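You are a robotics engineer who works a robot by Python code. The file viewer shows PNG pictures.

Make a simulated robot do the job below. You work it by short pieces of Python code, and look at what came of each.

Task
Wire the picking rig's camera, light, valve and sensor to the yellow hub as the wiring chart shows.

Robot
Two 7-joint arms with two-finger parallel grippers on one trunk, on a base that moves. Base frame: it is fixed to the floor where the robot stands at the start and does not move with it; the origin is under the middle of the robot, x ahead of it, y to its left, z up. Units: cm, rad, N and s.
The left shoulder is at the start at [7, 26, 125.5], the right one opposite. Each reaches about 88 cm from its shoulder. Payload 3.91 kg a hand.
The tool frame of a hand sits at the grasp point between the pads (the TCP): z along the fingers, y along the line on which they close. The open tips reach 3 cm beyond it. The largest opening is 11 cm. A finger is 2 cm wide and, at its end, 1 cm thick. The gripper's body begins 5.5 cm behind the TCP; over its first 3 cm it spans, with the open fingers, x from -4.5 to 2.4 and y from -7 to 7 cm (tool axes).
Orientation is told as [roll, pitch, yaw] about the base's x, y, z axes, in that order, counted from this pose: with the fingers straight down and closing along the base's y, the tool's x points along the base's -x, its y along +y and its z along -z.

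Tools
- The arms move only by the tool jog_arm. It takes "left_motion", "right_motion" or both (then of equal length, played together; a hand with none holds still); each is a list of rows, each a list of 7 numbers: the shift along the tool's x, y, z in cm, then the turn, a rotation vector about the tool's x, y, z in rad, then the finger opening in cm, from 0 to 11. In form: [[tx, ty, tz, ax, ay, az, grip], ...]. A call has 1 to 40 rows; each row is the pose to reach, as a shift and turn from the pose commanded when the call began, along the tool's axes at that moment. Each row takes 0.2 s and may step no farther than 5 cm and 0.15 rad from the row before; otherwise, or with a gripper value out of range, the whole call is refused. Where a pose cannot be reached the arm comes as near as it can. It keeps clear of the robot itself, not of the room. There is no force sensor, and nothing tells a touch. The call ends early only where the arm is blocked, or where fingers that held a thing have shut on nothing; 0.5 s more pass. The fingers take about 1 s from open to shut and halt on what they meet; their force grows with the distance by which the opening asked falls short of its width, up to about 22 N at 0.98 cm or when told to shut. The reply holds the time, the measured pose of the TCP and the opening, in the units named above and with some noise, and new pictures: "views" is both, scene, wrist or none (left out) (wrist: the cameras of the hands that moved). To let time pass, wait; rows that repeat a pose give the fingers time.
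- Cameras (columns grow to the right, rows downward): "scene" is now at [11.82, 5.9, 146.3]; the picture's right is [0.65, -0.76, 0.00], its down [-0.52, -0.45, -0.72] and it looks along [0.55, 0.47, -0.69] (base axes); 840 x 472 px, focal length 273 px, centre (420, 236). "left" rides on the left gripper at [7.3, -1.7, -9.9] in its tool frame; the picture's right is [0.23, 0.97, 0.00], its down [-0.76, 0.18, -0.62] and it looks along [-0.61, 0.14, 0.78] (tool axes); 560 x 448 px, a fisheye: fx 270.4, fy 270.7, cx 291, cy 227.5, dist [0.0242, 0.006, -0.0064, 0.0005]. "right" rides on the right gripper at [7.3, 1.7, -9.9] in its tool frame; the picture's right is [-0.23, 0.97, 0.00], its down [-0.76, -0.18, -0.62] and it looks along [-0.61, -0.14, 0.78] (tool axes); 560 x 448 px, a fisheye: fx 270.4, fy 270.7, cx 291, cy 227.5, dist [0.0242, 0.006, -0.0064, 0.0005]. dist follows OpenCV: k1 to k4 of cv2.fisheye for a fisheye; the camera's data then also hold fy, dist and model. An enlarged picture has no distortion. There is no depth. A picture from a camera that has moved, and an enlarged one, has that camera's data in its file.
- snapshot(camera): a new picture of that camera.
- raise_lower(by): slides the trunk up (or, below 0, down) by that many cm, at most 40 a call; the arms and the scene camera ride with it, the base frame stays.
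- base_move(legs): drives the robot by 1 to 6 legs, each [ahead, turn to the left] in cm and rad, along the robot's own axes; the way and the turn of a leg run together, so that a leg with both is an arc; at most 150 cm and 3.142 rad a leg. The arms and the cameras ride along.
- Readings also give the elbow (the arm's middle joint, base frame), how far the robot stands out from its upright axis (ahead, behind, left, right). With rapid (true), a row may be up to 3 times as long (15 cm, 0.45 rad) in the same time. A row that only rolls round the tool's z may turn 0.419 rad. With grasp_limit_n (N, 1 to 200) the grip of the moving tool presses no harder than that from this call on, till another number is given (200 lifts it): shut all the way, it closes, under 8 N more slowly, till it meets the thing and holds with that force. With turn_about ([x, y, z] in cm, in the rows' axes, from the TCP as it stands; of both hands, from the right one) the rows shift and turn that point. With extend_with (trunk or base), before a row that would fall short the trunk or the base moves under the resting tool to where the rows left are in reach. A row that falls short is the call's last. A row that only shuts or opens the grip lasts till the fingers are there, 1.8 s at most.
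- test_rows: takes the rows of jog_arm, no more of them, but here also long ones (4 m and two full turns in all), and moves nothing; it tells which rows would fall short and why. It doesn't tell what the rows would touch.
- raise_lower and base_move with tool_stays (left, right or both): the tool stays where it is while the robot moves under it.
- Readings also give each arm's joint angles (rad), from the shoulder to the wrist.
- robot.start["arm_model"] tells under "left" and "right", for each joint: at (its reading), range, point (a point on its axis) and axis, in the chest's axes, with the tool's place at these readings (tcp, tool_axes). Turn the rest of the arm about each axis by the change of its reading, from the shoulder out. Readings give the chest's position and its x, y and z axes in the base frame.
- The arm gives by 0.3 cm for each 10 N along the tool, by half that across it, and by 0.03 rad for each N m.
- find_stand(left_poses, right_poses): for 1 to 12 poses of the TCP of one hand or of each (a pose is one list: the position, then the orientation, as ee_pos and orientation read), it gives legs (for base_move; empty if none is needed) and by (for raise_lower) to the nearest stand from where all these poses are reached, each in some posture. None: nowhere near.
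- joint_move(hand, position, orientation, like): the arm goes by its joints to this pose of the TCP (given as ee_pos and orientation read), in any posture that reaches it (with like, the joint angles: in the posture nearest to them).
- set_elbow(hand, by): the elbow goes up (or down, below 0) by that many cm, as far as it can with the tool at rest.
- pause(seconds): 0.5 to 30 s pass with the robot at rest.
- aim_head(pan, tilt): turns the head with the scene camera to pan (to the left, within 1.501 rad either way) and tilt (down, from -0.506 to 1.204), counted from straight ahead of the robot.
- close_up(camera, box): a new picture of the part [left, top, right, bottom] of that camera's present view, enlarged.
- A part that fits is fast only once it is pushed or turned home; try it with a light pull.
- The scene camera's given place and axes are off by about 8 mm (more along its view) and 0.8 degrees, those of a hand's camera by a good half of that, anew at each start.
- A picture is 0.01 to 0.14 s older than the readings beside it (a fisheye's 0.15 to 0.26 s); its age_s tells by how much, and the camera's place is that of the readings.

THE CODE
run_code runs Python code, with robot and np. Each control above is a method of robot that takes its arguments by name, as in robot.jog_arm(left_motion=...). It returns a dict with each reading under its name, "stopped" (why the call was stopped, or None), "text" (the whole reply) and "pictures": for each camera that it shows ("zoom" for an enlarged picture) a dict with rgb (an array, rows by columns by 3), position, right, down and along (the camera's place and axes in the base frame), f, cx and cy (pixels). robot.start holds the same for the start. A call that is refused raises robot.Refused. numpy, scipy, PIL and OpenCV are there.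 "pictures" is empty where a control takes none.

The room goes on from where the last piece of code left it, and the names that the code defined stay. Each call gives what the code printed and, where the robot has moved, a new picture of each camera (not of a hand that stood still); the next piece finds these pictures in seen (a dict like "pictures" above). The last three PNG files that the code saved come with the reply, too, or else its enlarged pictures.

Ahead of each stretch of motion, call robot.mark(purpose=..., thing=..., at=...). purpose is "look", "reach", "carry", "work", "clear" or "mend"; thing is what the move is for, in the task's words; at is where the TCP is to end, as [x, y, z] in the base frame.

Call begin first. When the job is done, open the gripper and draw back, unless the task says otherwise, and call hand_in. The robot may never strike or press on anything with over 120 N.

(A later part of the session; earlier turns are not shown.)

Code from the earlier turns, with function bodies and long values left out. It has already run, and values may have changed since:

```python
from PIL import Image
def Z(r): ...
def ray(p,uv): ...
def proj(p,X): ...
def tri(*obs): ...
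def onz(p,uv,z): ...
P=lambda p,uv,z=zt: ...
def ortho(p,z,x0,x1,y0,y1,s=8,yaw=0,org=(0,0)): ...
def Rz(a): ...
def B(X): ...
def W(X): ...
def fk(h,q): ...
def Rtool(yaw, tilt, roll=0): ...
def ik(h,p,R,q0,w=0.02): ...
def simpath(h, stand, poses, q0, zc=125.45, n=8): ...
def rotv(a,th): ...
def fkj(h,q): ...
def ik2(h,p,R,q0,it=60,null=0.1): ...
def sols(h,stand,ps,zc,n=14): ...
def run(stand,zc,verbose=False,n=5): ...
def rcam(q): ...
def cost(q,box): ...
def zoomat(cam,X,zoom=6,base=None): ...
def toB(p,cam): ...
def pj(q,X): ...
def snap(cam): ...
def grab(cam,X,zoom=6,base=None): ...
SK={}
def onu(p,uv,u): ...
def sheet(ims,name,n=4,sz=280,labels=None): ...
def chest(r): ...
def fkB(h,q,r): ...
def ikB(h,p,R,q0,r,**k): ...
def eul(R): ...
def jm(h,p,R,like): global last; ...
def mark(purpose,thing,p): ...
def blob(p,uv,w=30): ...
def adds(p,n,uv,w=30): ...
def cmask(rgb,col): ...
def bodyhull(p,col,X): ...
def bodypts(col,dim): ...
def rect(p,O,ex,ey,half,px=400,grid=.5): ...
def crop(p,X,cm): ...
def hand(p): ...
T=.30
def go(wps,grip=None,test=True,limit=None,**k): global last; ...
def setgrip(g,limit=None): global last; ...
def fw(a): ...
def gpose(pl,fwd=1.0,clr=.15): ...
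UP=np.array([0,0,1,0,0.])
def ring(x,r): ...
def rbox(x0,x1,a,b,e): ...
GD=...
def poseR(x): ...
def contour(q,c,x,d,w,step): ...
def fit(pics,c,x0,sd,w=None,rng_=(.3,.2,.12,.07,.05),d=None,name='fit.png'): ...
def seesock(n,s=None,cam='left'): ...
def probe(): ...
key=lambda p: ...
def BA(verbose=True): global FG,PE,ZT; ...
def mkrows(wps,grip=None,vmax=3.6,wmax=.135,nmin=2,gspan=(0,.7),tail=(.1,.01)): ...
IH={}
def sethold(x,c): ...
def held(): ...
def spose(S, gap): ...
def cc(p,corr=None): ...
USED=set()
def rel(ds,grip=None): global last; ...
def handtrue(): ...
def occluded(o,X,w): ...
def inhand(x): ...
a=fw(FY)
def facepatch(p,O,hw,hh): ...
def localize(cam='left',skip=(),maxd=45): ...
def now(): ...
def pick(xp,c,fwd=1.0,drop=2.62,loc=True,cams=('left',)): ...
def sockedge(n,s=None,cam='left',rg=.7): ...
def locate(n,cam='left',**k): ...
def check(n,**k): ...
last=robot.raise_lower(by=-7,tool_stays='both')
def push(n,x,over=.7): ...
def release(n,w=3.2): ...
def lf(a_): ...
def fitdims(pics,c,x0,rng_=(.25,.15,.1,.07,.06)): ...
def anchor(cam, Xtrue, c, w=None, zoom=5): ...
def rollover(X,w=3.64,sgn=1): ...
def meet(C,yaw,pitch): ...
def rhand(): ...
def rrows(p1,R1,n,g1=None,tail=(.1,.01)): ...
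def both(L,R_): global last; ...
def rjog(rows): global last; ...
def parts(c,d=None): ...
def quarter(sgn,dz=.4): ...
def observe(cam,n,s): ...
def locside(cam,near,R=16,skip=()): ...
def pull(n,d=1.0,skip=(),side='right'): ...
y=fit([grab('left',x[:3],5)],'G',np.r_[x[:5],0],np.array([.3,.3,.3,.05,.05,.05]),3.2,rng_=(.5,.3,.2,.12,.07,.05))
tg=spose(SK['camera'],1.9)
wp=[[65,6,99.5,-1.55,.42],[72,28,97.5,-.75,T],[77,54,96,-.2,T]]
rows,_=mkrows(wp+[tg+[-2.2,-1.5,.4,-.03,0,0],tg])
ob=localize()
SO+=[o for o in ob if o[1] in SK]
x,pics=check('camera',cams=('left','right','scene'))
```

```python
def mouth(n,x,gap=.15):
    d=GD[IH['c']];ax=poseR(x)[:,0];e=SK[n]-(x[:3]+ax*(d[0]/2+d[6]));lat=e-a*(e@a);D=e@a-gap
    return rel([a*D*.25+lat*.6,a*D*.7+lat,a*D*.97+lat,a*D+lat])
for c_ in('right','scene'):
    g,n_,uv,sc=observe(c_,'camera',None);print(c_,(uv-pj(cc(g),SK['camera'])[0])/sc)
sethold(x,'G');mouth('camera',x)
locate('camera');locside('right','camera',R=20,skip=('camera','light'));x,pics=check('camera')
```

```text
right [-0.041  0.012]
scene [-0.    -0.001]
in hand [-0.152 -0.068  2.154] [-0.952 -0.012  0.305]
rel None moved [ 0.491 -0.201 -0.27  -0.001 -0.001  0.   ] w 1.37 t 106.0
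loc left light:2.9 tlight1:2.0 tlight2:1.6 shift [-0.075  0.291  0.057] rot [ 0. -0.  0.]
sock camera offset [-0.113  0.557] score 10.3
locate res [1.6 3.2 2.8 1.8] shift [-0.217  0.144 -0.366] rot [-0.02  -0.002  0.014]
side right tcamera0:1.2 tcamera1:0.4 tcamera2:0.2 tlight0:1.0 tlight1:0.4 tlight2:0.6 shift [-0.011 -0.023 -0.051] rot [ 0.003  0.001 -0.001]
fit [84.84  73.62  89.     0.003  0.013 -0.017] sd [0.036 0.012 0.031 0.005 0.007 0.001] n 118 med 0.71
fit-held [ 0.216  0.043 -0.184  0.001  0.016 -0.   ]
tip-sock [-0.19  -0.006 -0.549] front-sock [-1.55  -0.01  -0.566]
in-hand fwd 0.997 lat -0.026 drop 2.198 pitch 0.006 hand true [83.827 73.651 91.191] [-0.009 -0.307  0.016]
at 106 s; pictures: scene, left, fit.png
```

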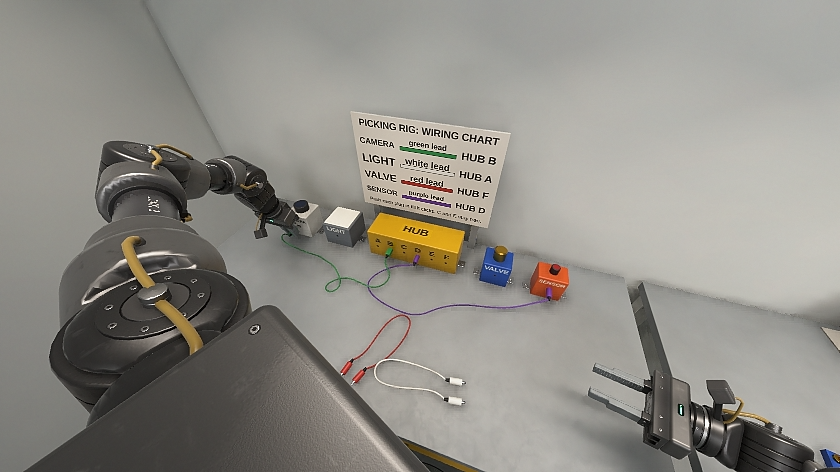

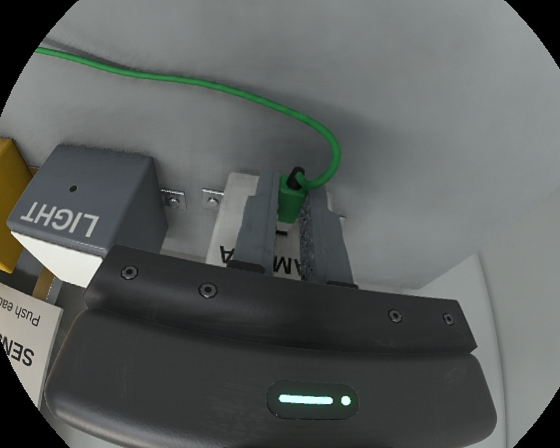

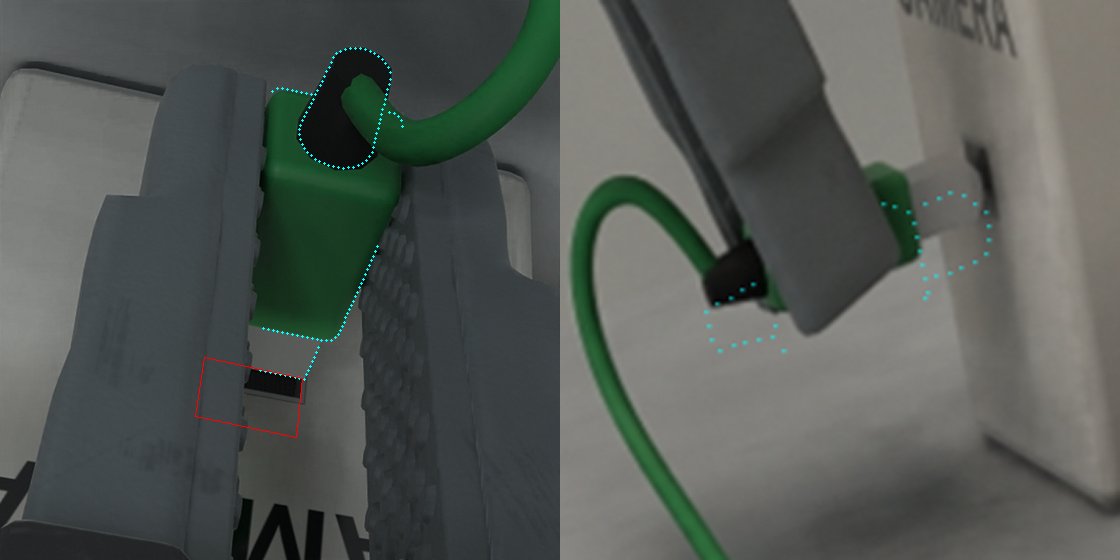

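```python
sockedge.__defaults__=(None,'left',.35)
locate('camera');locside('scene','camera',skip=('camera',));x,pics=check('camera',cams=('left','right','scene'))
```

```text
loc left light:2.9 tlight1:2.0 tlight2:1.6 shift [-0.075  0.291  0.057] rot [ 0. -0.  0.]
sock camera offset [-0.109 -0.019] score 9.6
locate res [0.  1.8 0.9 0.9] shift [0.017 0.188 0.013] rot [ 0.001 -0.     0.   ]
side scene light:0.6 tlight0:0.3 tlight1:0.3 shift [-0.001 -0.008  0.001] rot [-0.  0. -0.]
fit [84.881 73.664 89.57  -0.011 -0.004  0.003] sd [0.019 0.01  0.017 0.005 0.006 0.001] n 203 med 0.59
fit-held [ 0.013  0.002 -0.013  0.001  0.001 -0.   ]
tip-sock [-0.149 -0.    -0.024] front-sock [-1.509  0.015 -0.019]
in-hand fwd 0.795 lat -0.066 drop 2.026 pitch -0.009 hand true [84.074 73.706 91.593] [ 0.012 -0.306 -0.003]
at 106 s; pictures: fit.png
```

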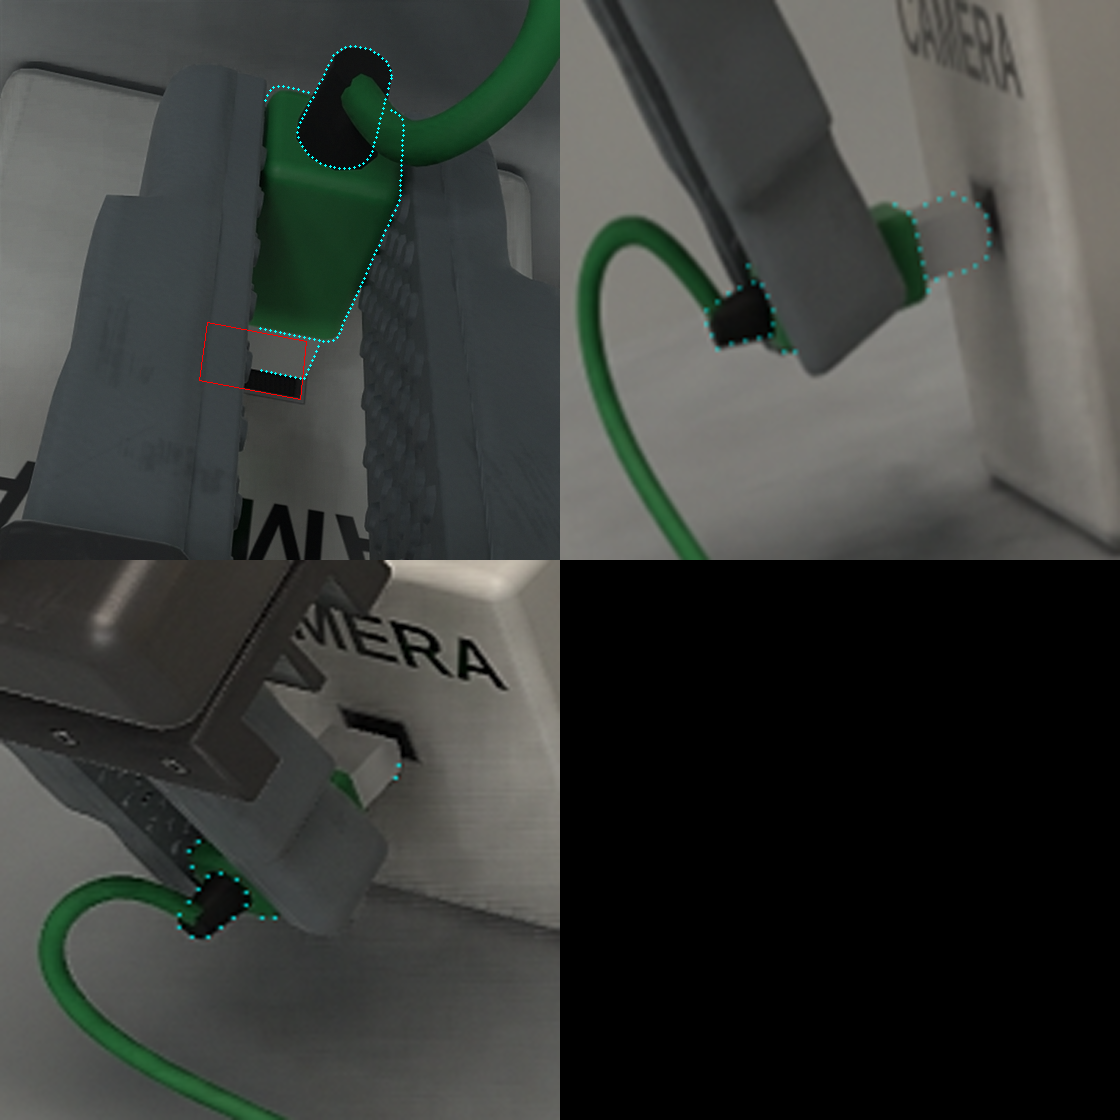

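```python
sethold(x,'G');push('camera',x)
USED.add('camera');localize();locside('right','camera',R=20,skip=('light',));x,pics=check('camera')
```

```text
in hand [-0.161 -0.066  2.171] [-0.952 -0.011  0.304]
rel None moved [ 1.417 -0.17   0.016 -0.003 -0.014 -0.005] w 1.37 t 108.5
loc left light:2.4 tlight1:2.2 tlight2:1.3 shift [0.003 0.287 0.108] rot [ 0. -0.  0.]
side right tcamera1:1.0 tlight0:0.6 tlight1:1.0 tlight2:0.7 shift [-0.015 -0.018 -0.043] rot [ 0.002  0.001 -0.   ]
fit [86.397 73.8   89.564 -0.01  -0.022 -0.002] sd [0.023 0.012 0.021 0.007 0.008 0.001] n 145 med 0.63
fit-held [ 0.122  0.027 -0.124  0.005 -0.004 -0.   ]
tip-sock [ 1.366  0.139 -0.08 ] front-sock [ 0.007  0.153 -0.051]
in-hand fwd 0.918 lat -0.040 drop 2.150 pitch -0.014 hand true [85.497 73.828 91.722] [ 0.008 -0.292 -0.006]
at 108 s; pictures: scene, left, fit.png
```

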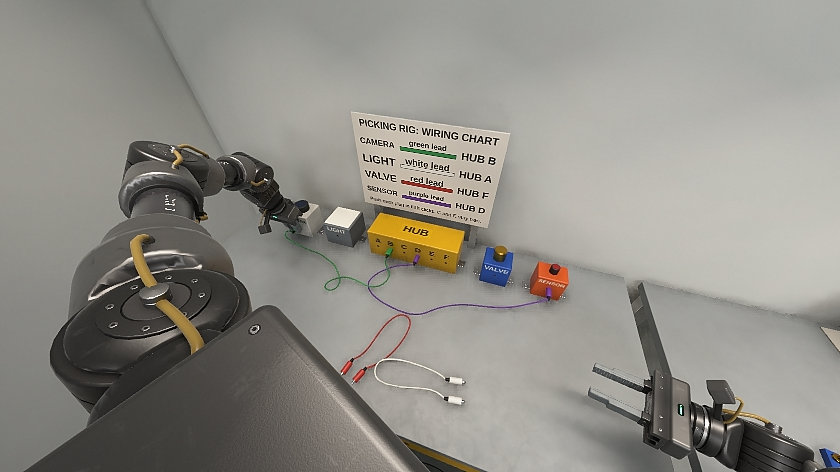

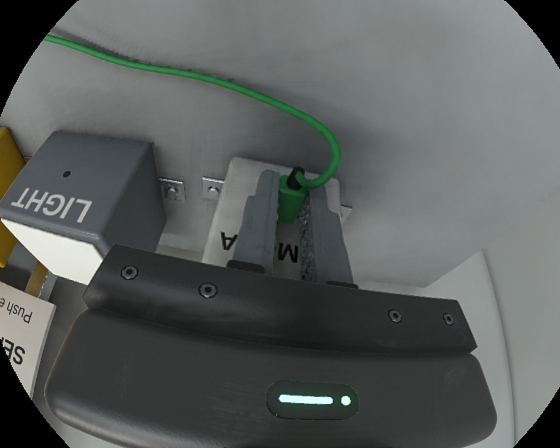

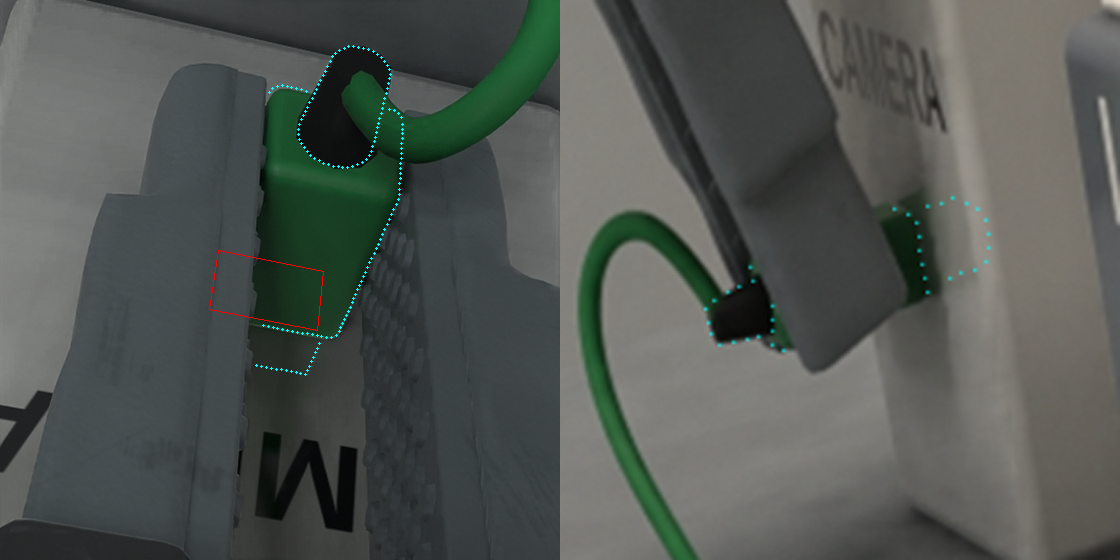

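```python
sethold(x,'G');x,pics=pull('camera',1.08,('light',))
locside('scene','F',R=25);locside('right','F',R=25)
sv=grab('scene',[57,26,85.5],4.5);Image.fromarray(sv['rgb']).save('a.png')
s=cc(snap('scene'));PX={}
for n,(t_,b_) in dict(r2=((341,377),(352,361)),r1=((352,385),(365,369)),w1=((466,402),(445,399)),w2=((466,383),(446,379))).items():
    t_,b_=onz(s,t_,85.75),onz(s,b_,85.75);X=(t_+b_)/2
    PX[n]=fit([grab('scene',X),grab('right',X)],n[0],[*X,np.arctan2(*(t_-b_)[1::-1])],np.array([1,1,.03,.3,.005,1e-3]),None,rng_=(.7,.5,.3,.2,.12),name='f0.png' if n=='r2' else None)
```

```text
in hand [-0.241 -0.04   2.325] [-0.951 -0.006  0.309]
rel None moved [ 0.062 -0.414 -0.13   0.004  0.017  0.002] w 1.37 t 109.5
loc left light:3.3 tlight1:2.2 tlight2:1.4 shift [-0.092  0.343  0.04 ] rot [ 0. -0.  0.]
side right tcamera1:0.3 tcamera2:0.2 tlight0:0.2 tlight1:0.4 shift [-0.024  0.019  0.032] rot [ 0.002 -0.    -0.   ]
fit [86.384 73.742 89.51  -0.004 -0.01   0.001] sd [0.023 0.012 0.021 0.007 0.008 0.001] n 144 med 0.64
fit-held [-0.021  0.     0.018  0.002 -0.005 -0.   ]
tip-sock [ 1.353  0.097 -0.101] front-sock [-0.006  0.103 -0.088]
in-hand fwd 0.897 lat -0.039 drop 2.132 pitch -0.019 hand true [85.468 73.759 91.635] [ 0.01  -0.309 -0.002]
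side scene A:0.2 C:0.5 E:0.5 F:0.3 valve:0.2 tA:0.2 tB:0.3 tC:0.3 tD:0.2 tE:0.1 tF:0.3 tvalve0:0.1 tvalve1:0.3 tvalve2:0.1 shift [ 0.041 -0.004 -0.036] rot [-0. -0.  0.]
side right A:1.4 C:2.4 E:0.7 F:0.6 valve:1.6 tA:1.3 tB:0.4 tC:1.0 tD:0.9 tE:1.2 tF:0.9 tvalve0:0.5 tvalve1:0.4 tvalve2:0.8 shift [-0.128  0.091  0.02 ] rot [ 0.002 -0.001 -0.002]
fit [51.829 36.405 85.781  2.947 -0.002 -0.   ] sd [0.013 0.016 0.013 0.01  0.005 0.001] n 233 med 0.59
fit [51.064 32.822 85.799  2.781 -0.    -0.   ] sd [0.012 0.015 0.012 0.009 0.004 0.001] n 247 med 0.54
fit [52.942 10.59  85.762 -1.406 -0.001 -0.   ] sd [0.007 0.015 0.014 0.005 0.004 0.001] n 248 med 0.26
fit [56.9   11.244 85.761 -1.407 -0.001  0.   ] sd [0.007 0.016 0.015 0.005 0.004 0.001] n 242 med 0.5
at 110 s; pictures: scene, fit.png, a.png, f0.png
```

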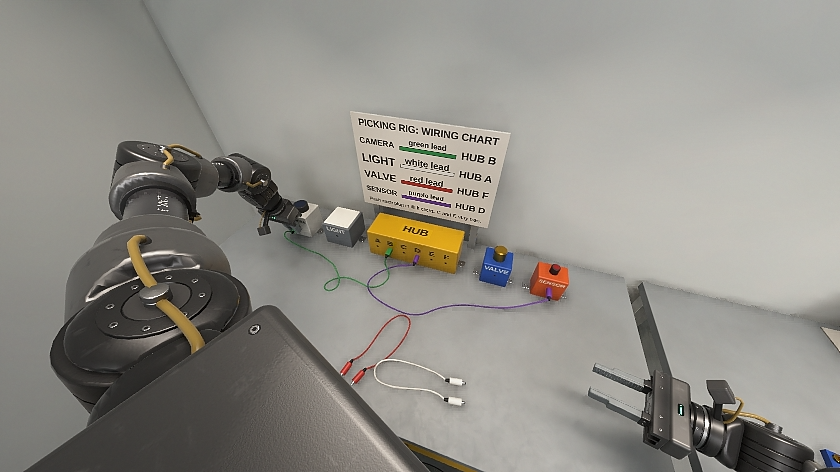

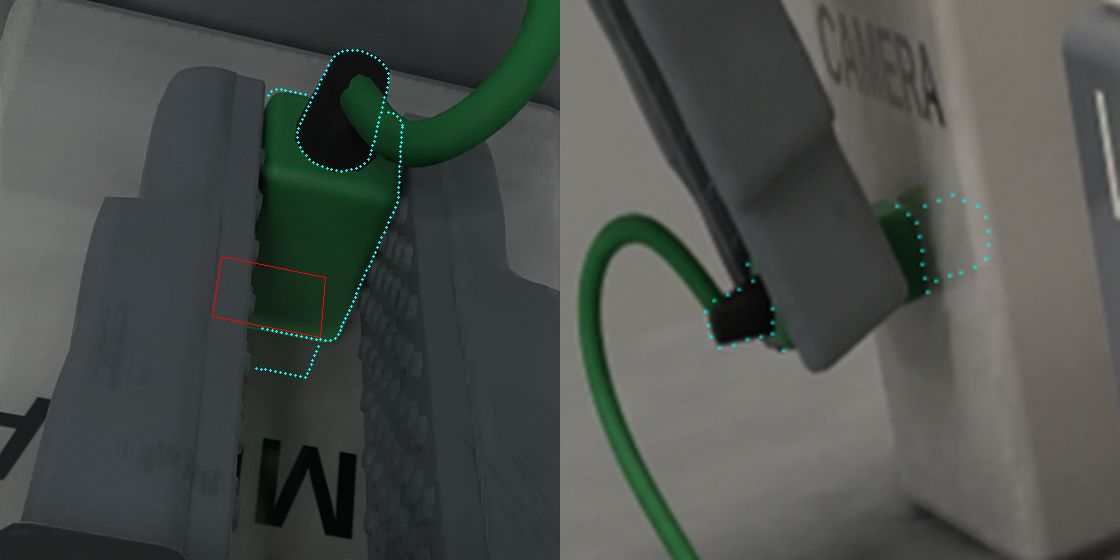

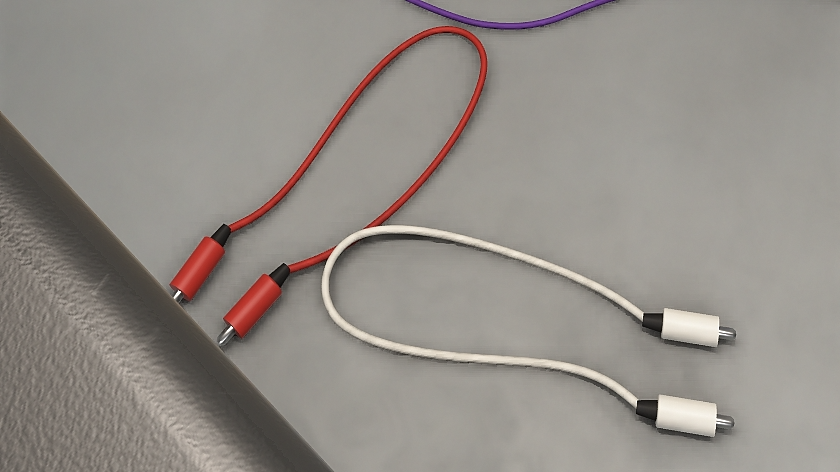

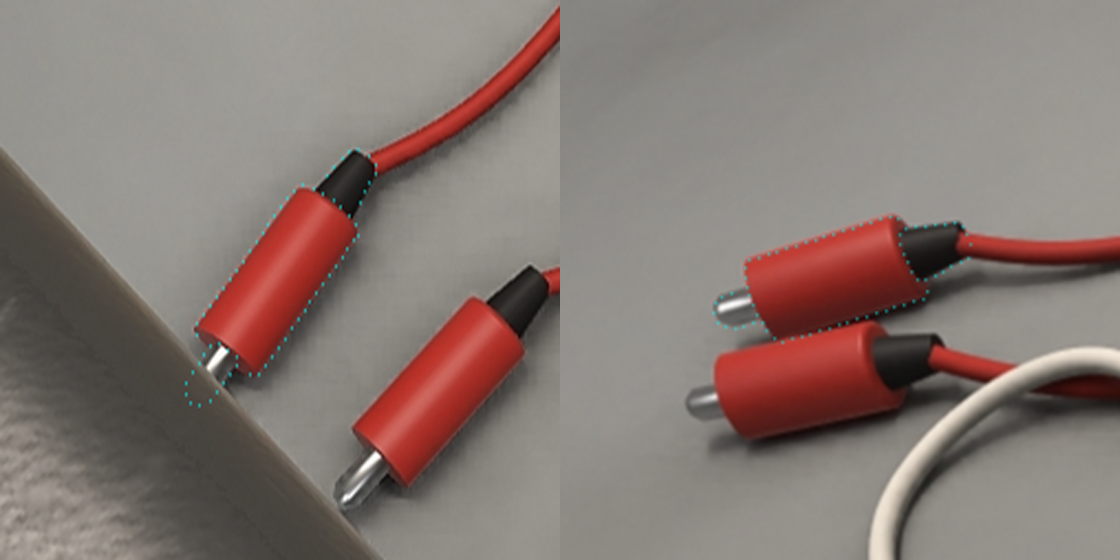

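```python
x0=release('the camera',3.1)
last=robot.raise_lower(by=8);print(last['stopped'],last['chest position'],now()[2])
X=PX['w2'].copy();X[2]=85.75
G=np.r_[X[:3]-fw(X[3])*1.0+[0,0,2.62],X[3],T]
mark('reach','white lead, first plug',G[:3])
go([np.r_[78,56,99,-.3,T],np.r_[69,30,96,-.9,T],G+[1.5,2,3.3,.1,0],G+2.3*UP])
anchor('left',X,'w',3.1)
y=fit([grab('left',X[:3],5)],'w',X,np.array([1,1,.3,.3,.003,.001]),3.1);inhand(y)
```

```text
grip 3.1 None [85.078 73.525 91.507 -0.     0.301  0.007]
None [13.97, 19.27, 139.53] [85.096 73.466 99.53  -0.003  0.299  0.01 ]
24 rows; stop: None at [56.736 12.055 90.747 -1.406  0.299  0.005] err [-0.002 -0.175  0.077  0.002 -0.001  0.005] w 3.1 q [ 1.16  0.52 -2.06  2.12 -0.76 -0.78  1.84] el [ 71.  37. 125.] t 117.2
fit [56.977 11.14  85.728 -1.411 -0.001 -0.   ] sd [0.018 0.05  0.057 0.004 0.003 0.003] n 140 med 0.04
left shift [-0.054  0.04  -0.051] depth diff -0.09922730393438853
fit [56.922 11.195 85.696 -1.411 -0.001  0.   ] sd [0.018 0.05  0.058 0.004 0.003 0.001] n 140 med 0.03
in-hand fwd 0.934 lat 0.066 drop 4.999 pitch 0.000 hand true [56.681 12.096 90.696] [ 0.005 -0.299 -1.406]
at 117 s; pictures: scene, right, left, fit.png
```

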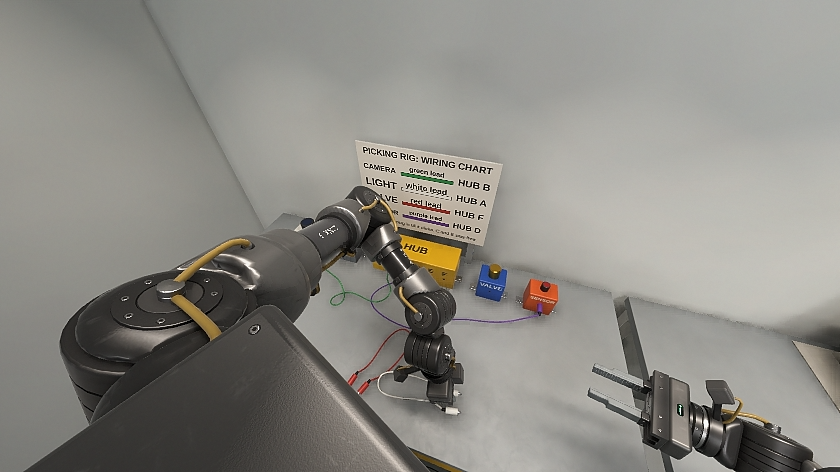

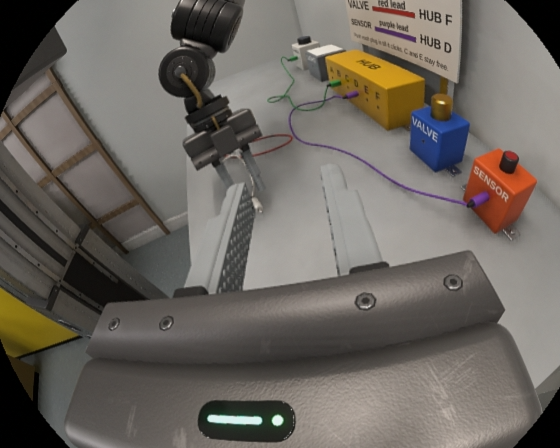

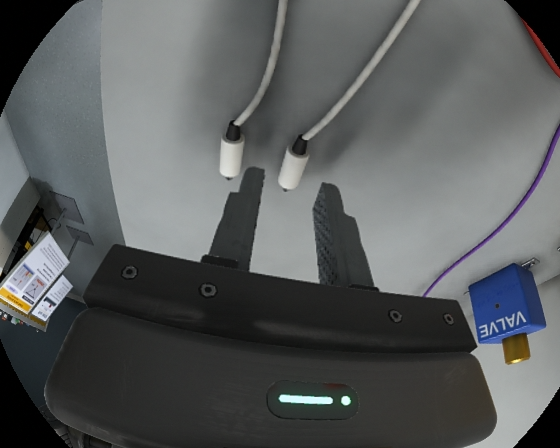

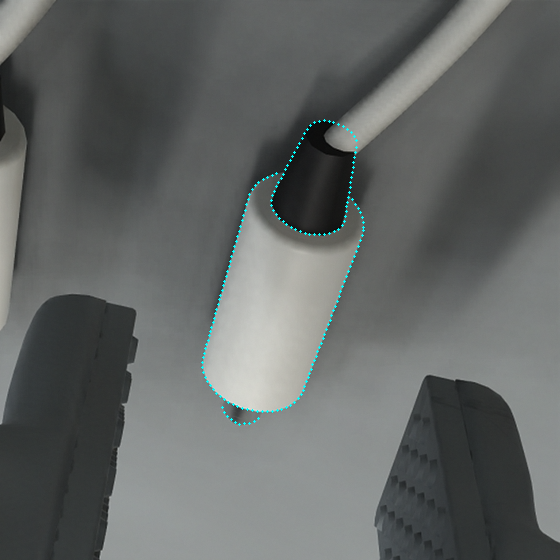

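```python
x=pick(X.copy(),'w',fwd=1.05,drop=2.62,loc=False)
assert 1.1<last['left_gripper_width']<1.45
tg=spose(SK['A'],1.65);x0=now()[2]
mark('carry','white lead, first plug to hub A',spose(SK['A'],0)[:3])
go([x0+[1.5,0,4.5,.05,0,0],[69,15,97.5,-.9,T],[76,33,97,-.3,T],tg+[-2.2,-.6,.8,-.03,0,0],tg],vmax=3.2)
sockedge.__defaults__=(None,'left',.45)
locate('A');locside('right','A',R=19,skip=('A',));x,pics=check('A')
Image.fromarray(grab('scene',[62,24,86],3.8)['rgb']).save('b.png')
```

```text
5 rows; stop: None at [56.787 12.485 88.459 -1.411  0.299 -0.004] err [ 0.057  0.205  0.089 -0.004 -0.001 -0.004] w 3.1 q [ 1.1   0.55 -2.06  2.05 -0.68 -0.76  1.72] el [ 70.  38. 123.] t 118.6
grip 1.29 None [56.974 12.55  88.451 -1.412  0.304 -0.004]
fit [57.132 11.364 85.744 -1.408  0.005  0.   ] sd [0.028 0.073 0.066 0.006 0.01  0.001] n 92 med 0.34
in-hand fwd 1.186 lat -0.020 drop 2.712 pitch 0.002 hand true [56.974 12.55  88.451] [-0.004 -0.304 -1.412]
in hand [-0.332 -0.02   2.941] [-0.956  0.005  0.294]
21 rows; stop: None at [83.216 43.875 92.273 -0.01   0.3   -0.005] err [-0.149 -0.101  0.035  0.001  0.002 -0.001] w 1.29 q [ 1.29  1.16 -2.03  1.63 -0.64 -0.36  2.33] el [ 65.  59. 134.] t 124.1
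loc left C:1.8 E:0.6 F:0.8 light:2.9 tE:2.3 tcamera0:1.0 tcamera1:0.8 tcamera2:1.1 shift [0.024 0.096 0.126] rot [ 0.002 -0.     0.003]
sock A offset [0.016 0.016] score 14.5
locate res [0.2 0.5 0.4 0.5 1.2 1.2 0.7 0.6 0.7] shift [0.009 0.125 0.118] rot [ 0.001 -0.001  0.002]
side right C:1.4 E:1.8 tA:1.8 tB:1.0 tC:0.9 tD:0.6 tE:1.2 shift [-0.077 -0.032 -0.014] rot [0.001 0.001 0.001]
fit [84.443 43.996 89.657 -0.009  0.002  0.   ] sd [0.02  0.011 0.018 0.007 0.008 0.001] n 147 med 0.39
fit-held [ 0.03   0.002 -0.029 -0.004 -0.     0.   ]
tip-sock [-0.813  0.065  0.138] front-sock [-1.753  0.073  0.136]
in-hand fwd 1.216 lat -0.017 drop 2.742 pitch 0.002 hand true [83.226 44.034 92.398] [-0.003 -0.301 -0.008]
at 124 s; pictures: scene, left, fit.png, b.png
```

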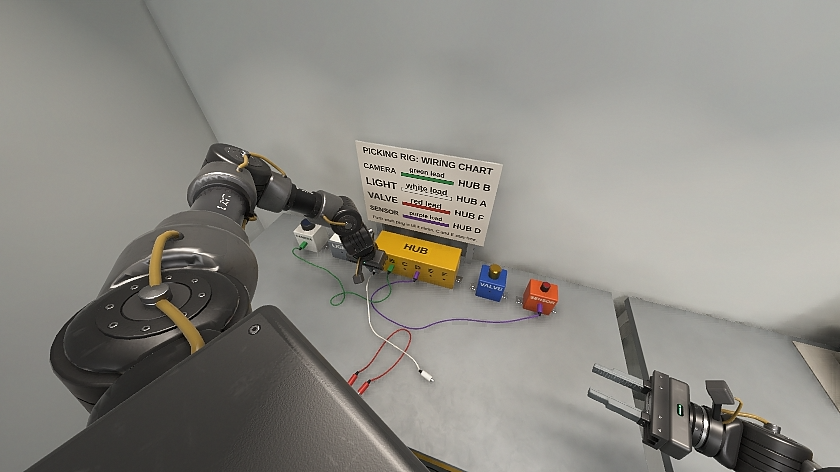

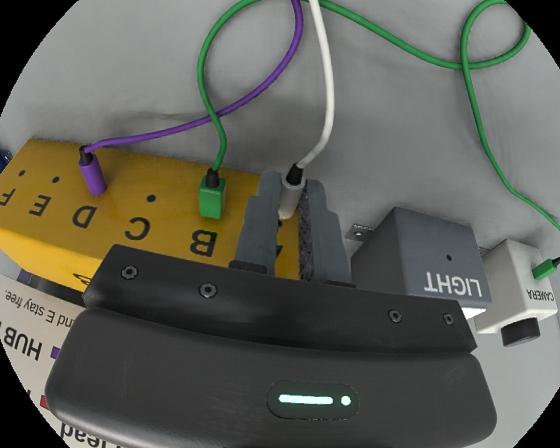

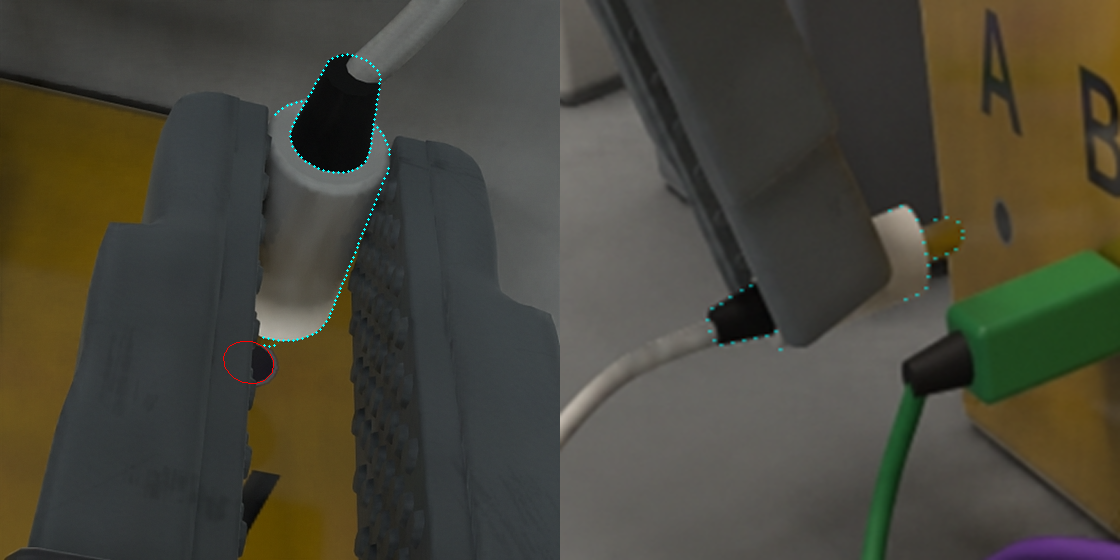

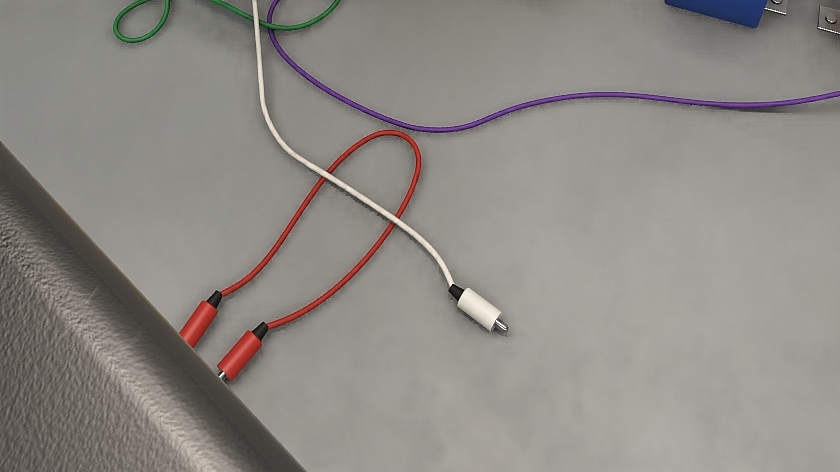

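```python
def tipoff(n,x):
    d=GD[IH['c']];return x[:3]+poseR(x)[:,0]*(d[0]/2+d[6])-SK[n]
def seat(n,x,R=19,skip=()):
    sethold(x,IH['c']);mouth(n,x,.17);sockedge.__defaults__=(None,'left',.3)
    locate(n);locside('right',n,R=R,skip=(n,)+skip);x,pics=check(n);Image.open('fit.png').save('m.png')
    e=tipoff(n,x)
    if np.hypot(e[1],e[2])>.14: print('NOT CENTRED, not pushed');return x
    sethold(x,IH['c']);push(n,x,.75);USED.add(n)
    localize();locside('right',n,R=R,skip=skip);x,pics=check(n);return x
x=seat('A',x)
```

```text
in hand [-0.352 -0.017  2.979] [-0.956  0.001  0.294]
rel None moved [ 0.551 -0.244 -0.174 -0.002 -0.001 -0.   ] w 1.29 t 125.0
loc left C:6.2 E:0.3 light:1.1 tE:3.1 shift [ 0.059  0.162 -0.141] rot [ 0.003  0.    -0.003]
sock A offset [0.172 0.094] score 13.5
locate res [2.  0.9 0.7 4.9 1.6] shift [-0.045  0.378 -0.145] rot [-0.001  0.    -0.005]
side right C:2.2 E:1.2 tA:1.5 tB:0.5 tC:0.8 tD:1.0 tE:0.9 shift [-0.088 -0.015 -0.004] rot [0.001 0.001 0.001]
fit [84.87  44.039 89.403 -0.016 -0.004 -0.002] sd [0.02  0.011 0.019 0.007 0.008 0.001] n 151 med 0.39
fit-held [-0.084 -0.012  0.07   0.    -0.006 -0.   ]
tip-sock [-0.386  0.091 -0.13 ] front-sock [-1.326  0.106 -0.126]
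in-hand fwd 1.133 lat -0.031 drop 2.672 pitch -0.004 hand true [83.738 44.104 92.075] [-0.005 -0.3   -0.015]
NOT CENTRED, not pushed
at 125 s; pictures: scene, left, fit.png, m.png
```

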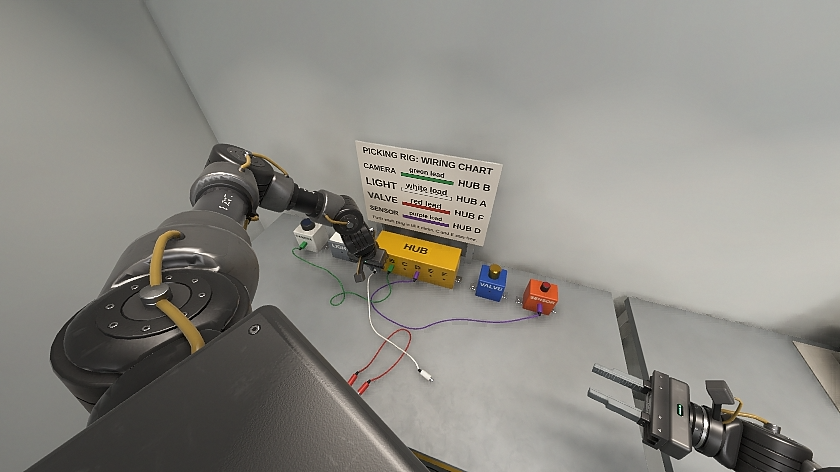

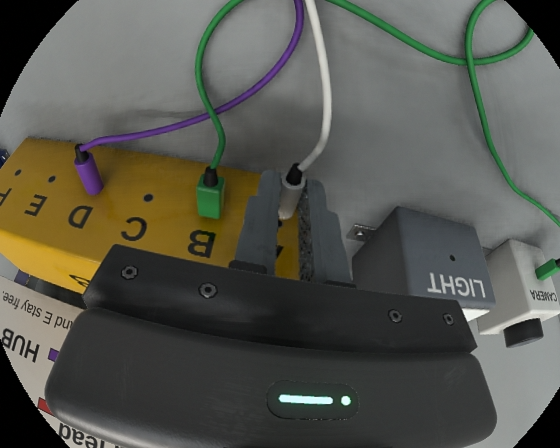

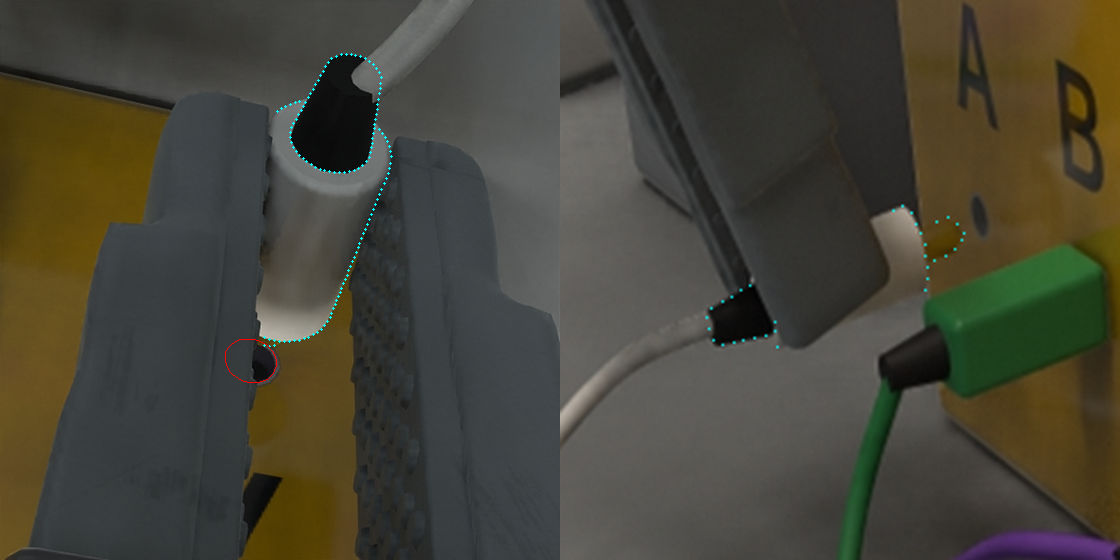

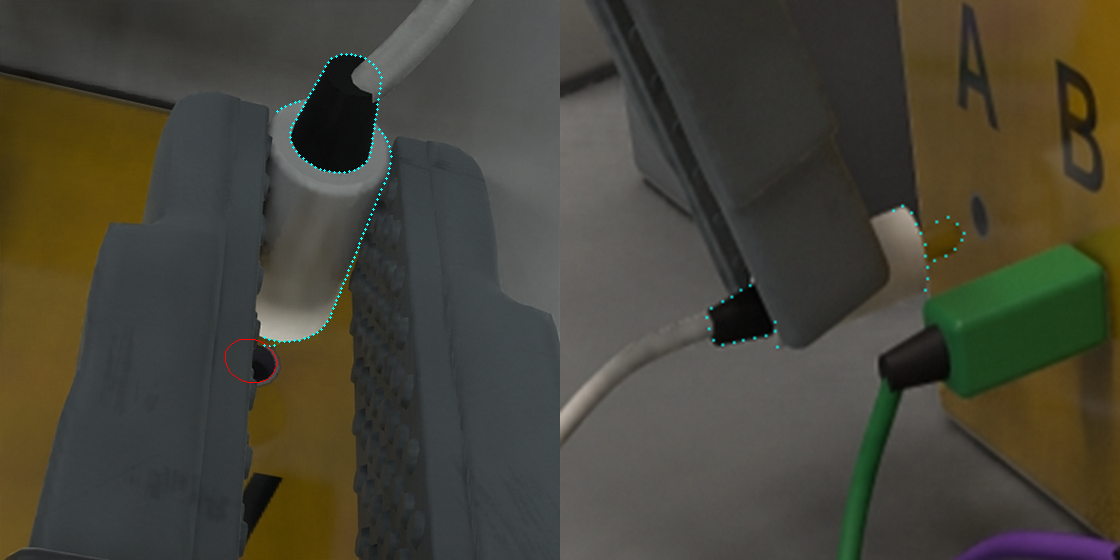

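```python
x=seat('A',x)
```

```text
in hand [-0.292 -0.031  2.887] [-0.954  0.001  0.299]
rel None moved [ 0.267 -0.297  0.178  0.005 -0.001  0.001] w 1.29 t 126.1
loc left C:1.5 E:0.5 light:2.3 tE:2.5 tcamera1:1.4 tcamera2:1.4 shift [-0.011  0.099  0.092] rot [ 0.002 -0.     0.002]
sock A offset [ 0.01  -0.017] score 11.3
locate res [0.4 0.8 0.4 1.2 1.  0.7 0.6] shift [-0.015  0.123  0.102] rot [ 0.001 -0.001  0.001]
side right C:2.1 E:1.7 tA:0.8 tB:0.1 tC:1.0 tD:1.1 tE:1.0 shift [-0.093 -0.009  0.004] rot [0.001 0.    0.001]
fit [85.211 43.909 89.612 -0.011  0.002  0.   ] sd [0.02  0.011 0.018 0.007 0.008 0.001] n 148 med 0.37
fit-held [ 0.088  0.007 -0.077 -0.001  0.006  0.   ]
tip-sock [-0.045 -0.027  0.093] front-sock [-0.985 -0.017  0.091]
in-hand fwd 1.221 lat -0.023 drop 2.749 pitch 0.003 hand true [83.992 43.953 92.362] [-0.003 -0.299 -0.009]
in hand [-0.354 -0.023  2.987] [-0.956 -0.     0.293]
rel None moved [ 1.135 -0.109 -0.058 -0.004 -0.014 -0.002] w 1.29 t 128.2
loc left C:2.0 E:0.9 light:2.7 tB:0.3 tC:0.8 tD:1.6 tE:2.3 tcamera2:1.5 tlight0:0.5 tlight1:0.6 tlight2:0.7 shift [-0.084  0.125 -0.018] rot [ 0.001 -0.     0.001]
side right C:1.5 E:1.0 tB:0.3 tC:0.9 tD:0.9 tE:1.1 shift [ 0.015 -0.013  0.008] rot [-0.    -0.001 -0.002]
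fit [86.199 43.936 89.549 -0.017  0.005 -0.001] sd [0.02  0.011 0.021 0.007 0.009 0.001] n 142 med 0.31
fit-held [-0.022 -0.001  0.026 -0.003  0.017  0.   ]
tip-sock [ 0.944 -0.015  0.036] front-sock [0.004 0.001 0.031]
in-hand fwd 1.199 lat -0.024 drop 2.724 pitch 0.020 hand true [85.042 43.987 92.29 ] [-0.004 -0.285 -0.012]
at 128 s; pictures: scene, left, m.png, fit.png
```

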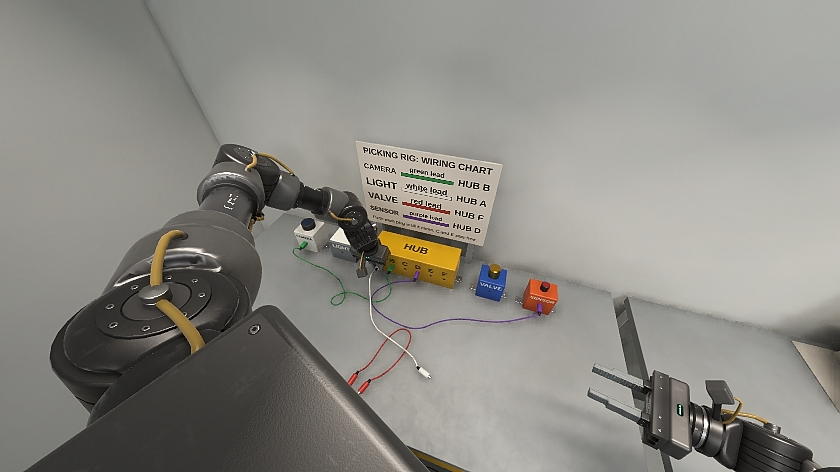

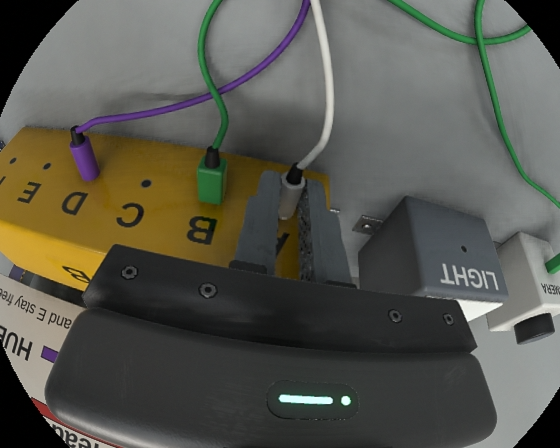

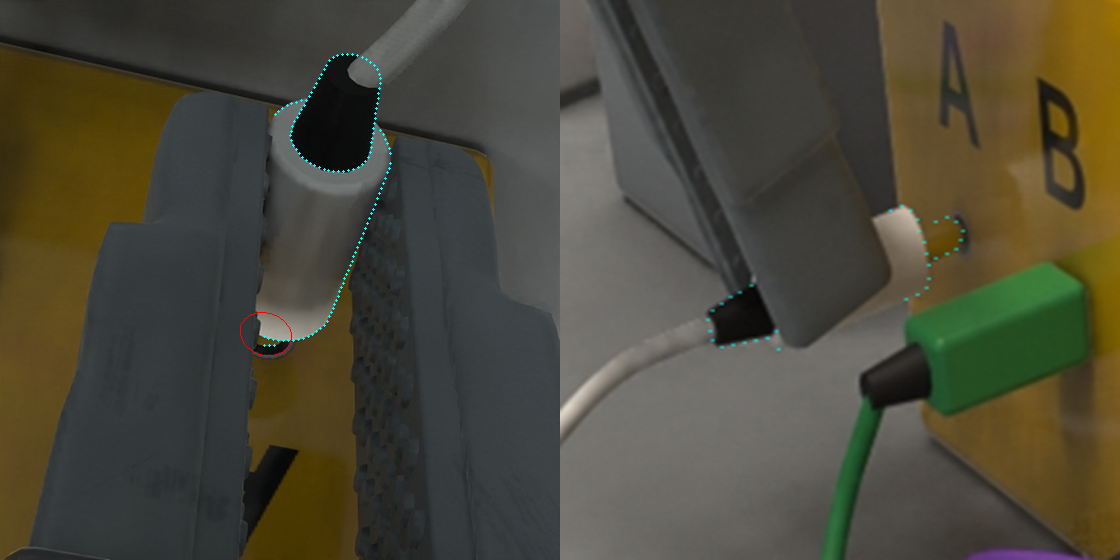

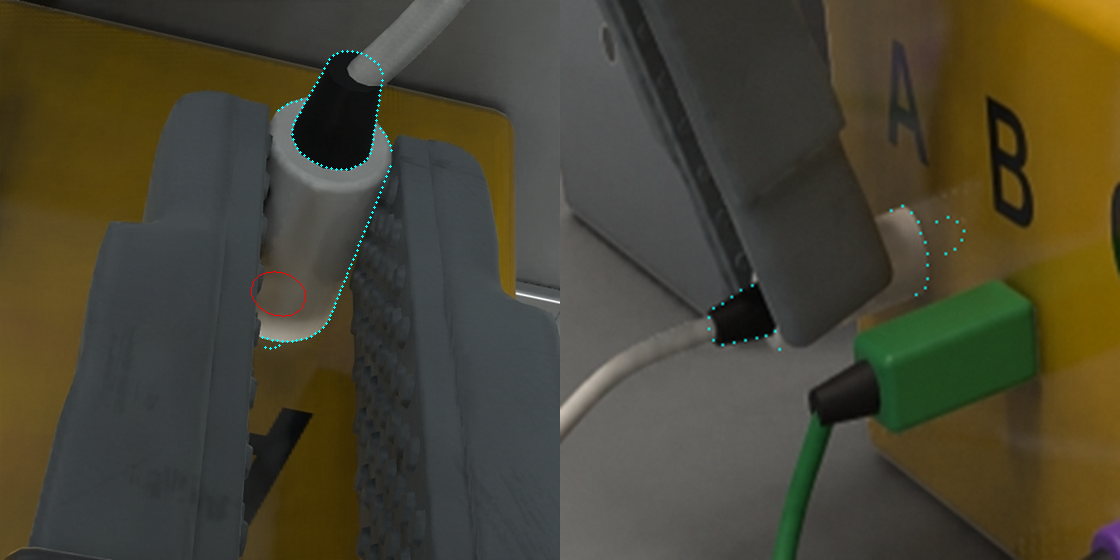

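```python
sethold(x,'w');x,pics=pull('A',1.05)
locside('scene','F',R=25)
def findplug(c,t_,b_,cams=('scene','right')):
    s=cc(snap('scene'));t_,b_=onz(s,t_,85.75),onz(s,b_,85.75);X=(t_+b_)/2
    X=fit([grab(k,X) for k in cams],c,[*X,np.arctan2(*(t_-b_)[1::-1])],np.array([1,1,.03,.3,.005,1e-3]),None,rng_=(.7,.5,.3,.2,.12),name='f0.png');X[2]=85.75;return X
X=findplug('w',(431,378),(417,366))
```

```text
in hand [-0.34  -0.024  2.956] [-0.961 -0.003  0.277]
rel None moved [-0.203 -0.182 -0.078  0.004  0.019 -0.003] w 1.29 t 129.2
loc left C:2.6 E:31.4 light:2.4 tB:0.3 tC:0.5 tD:0.5 tE:0.7 tcamera2:3.0 tlight0:0.9 tlight1:0.8 tlight2:0.7 shift [0.128 0.132 0.033] rot [0.004 0.    0.001]
side right C:1.7 tB:0.3 tC:1.2 tD:0.7 shift [0.018 0.01  0.049] rot [ 0.001 -0.001 -0.001]
fit [86.19  43.938 89.518 -0.012  0.027  0.001] sd [0.021 0.011 0.021 0.007 0.009 0.001] n 141 med 0.35
fit-held [ 0.018  0.002 -0.012  0.001  0.003 -0.   ]
tip-sock [ 0.933 -0.001  0.058] front-sock [-0.006  0.01   0.032]
in-hand fwd 1.216 lat -0.022 drop 2.736 pitch 0.023 hand true [84.963 43.979 92.249] [-0.003 -0.304 -0.008]
side scene C:0.2 E:0.2 F:0.1 valve:0.9 tC:0.1 tD:0.1 tE:0.2 tF:0.4 tvalve0:0.3 tvalve1:0.2 tvalve2:0.1 shift [ 0.039  0.    -0.046] rot [-0.    -0.     0.001]
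fit [59.167 19.414 85.741 -1.901 -0.    -0.   ] sd [0.01  0.021 0.017 0.007 0.005 0.001] n 210 med 0.62
at 129 s; pictures: scene, fit.png, f0.png
```

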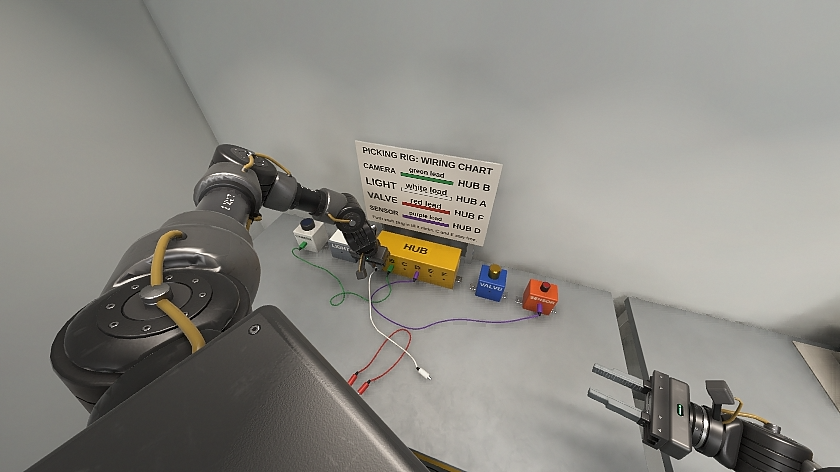

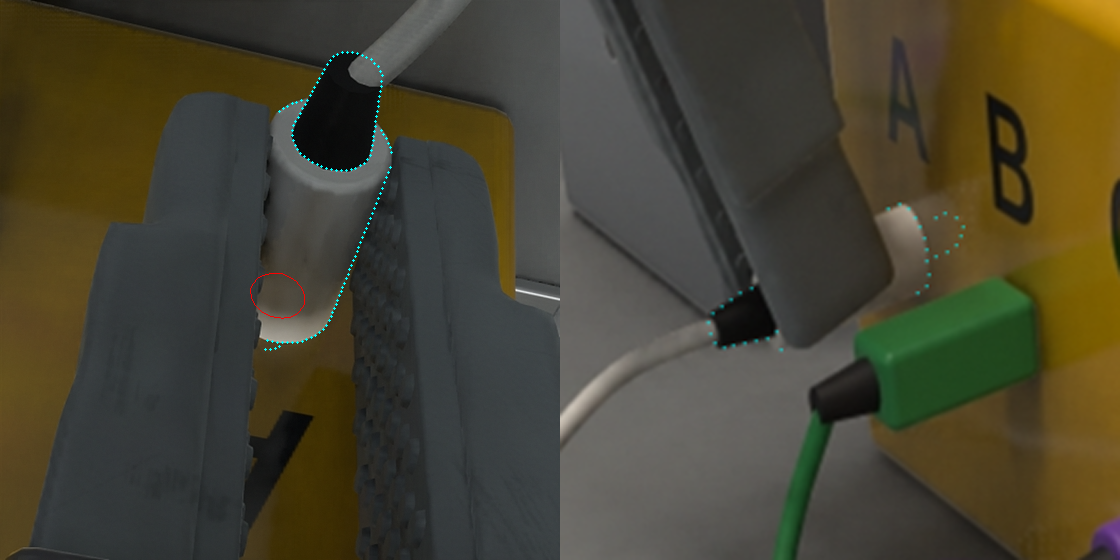

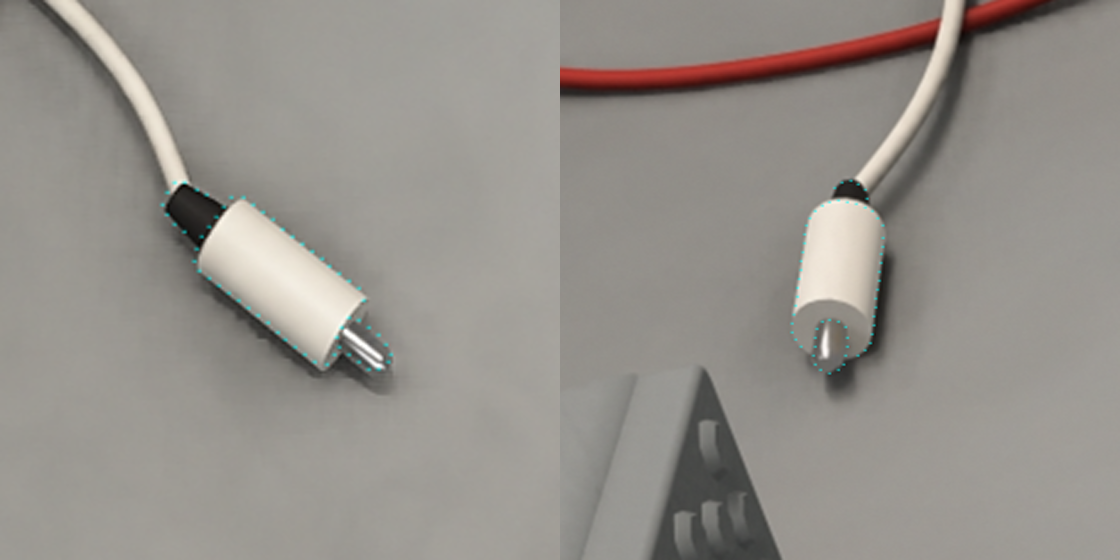

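```python
x0=release('hub A',2.8)
G=np.r_[X[:3]-fw(X[3])*1.0+[0,0,2.62],X[3],T]
mark('reach','white lead, second plug',G[:3])
go([x0+[-.7,0,3.2,0,0,0],np.r_[74,35,96,-.85,T],G+[2,2.5,3.4,.2,0],G+2.3*UP],grip=3.4,gspan=(.3,.7))
anchor('left',X,'w',3.4)
y=fit([grab('left',X[:3],5)],'w',X,np.array([1,1,.3,.3,.003,.001]),3.4);inhand(y)
```

```text
grip 2.78 None [84.669 43.894 92.14  -0.007  0.302 -0.007]
19 rows; stop: None at [59.571 20.243 90.675 -1.902  0.295  0.   ] err [ 0.08  -0.117  0.005 -0.001 -0.005  0.   ] w 3.37 q [ 1.23  0.78 -2.14  2.09 -0.62 -0.48  1.08] el [ 71.  47. 128.] t 134.1
fit [59.336 19.378 85.787 -1.92  -0.     0.   ] sd [0.011 0.05  0.056 0.004 0.003 0.003] n 139 med 0.04
left shift [-0.166  0.051 -0.02 ] depth diff 0.023008198306777635
fit [59.168 19.423 85.762 -1.921 -0.    -0.   ] sd [0.011 0.052 0.058 0.005 0.003 0.001] n 138 med 0.02
in-hand fwd 0.924 lat 0.057 drop 4.889 pitch 0.005 hand true [59.406 20.294 90.655] [ 0.    -0.295 -1.902]
at 134 s; pictures: scene, left, fit.png
```

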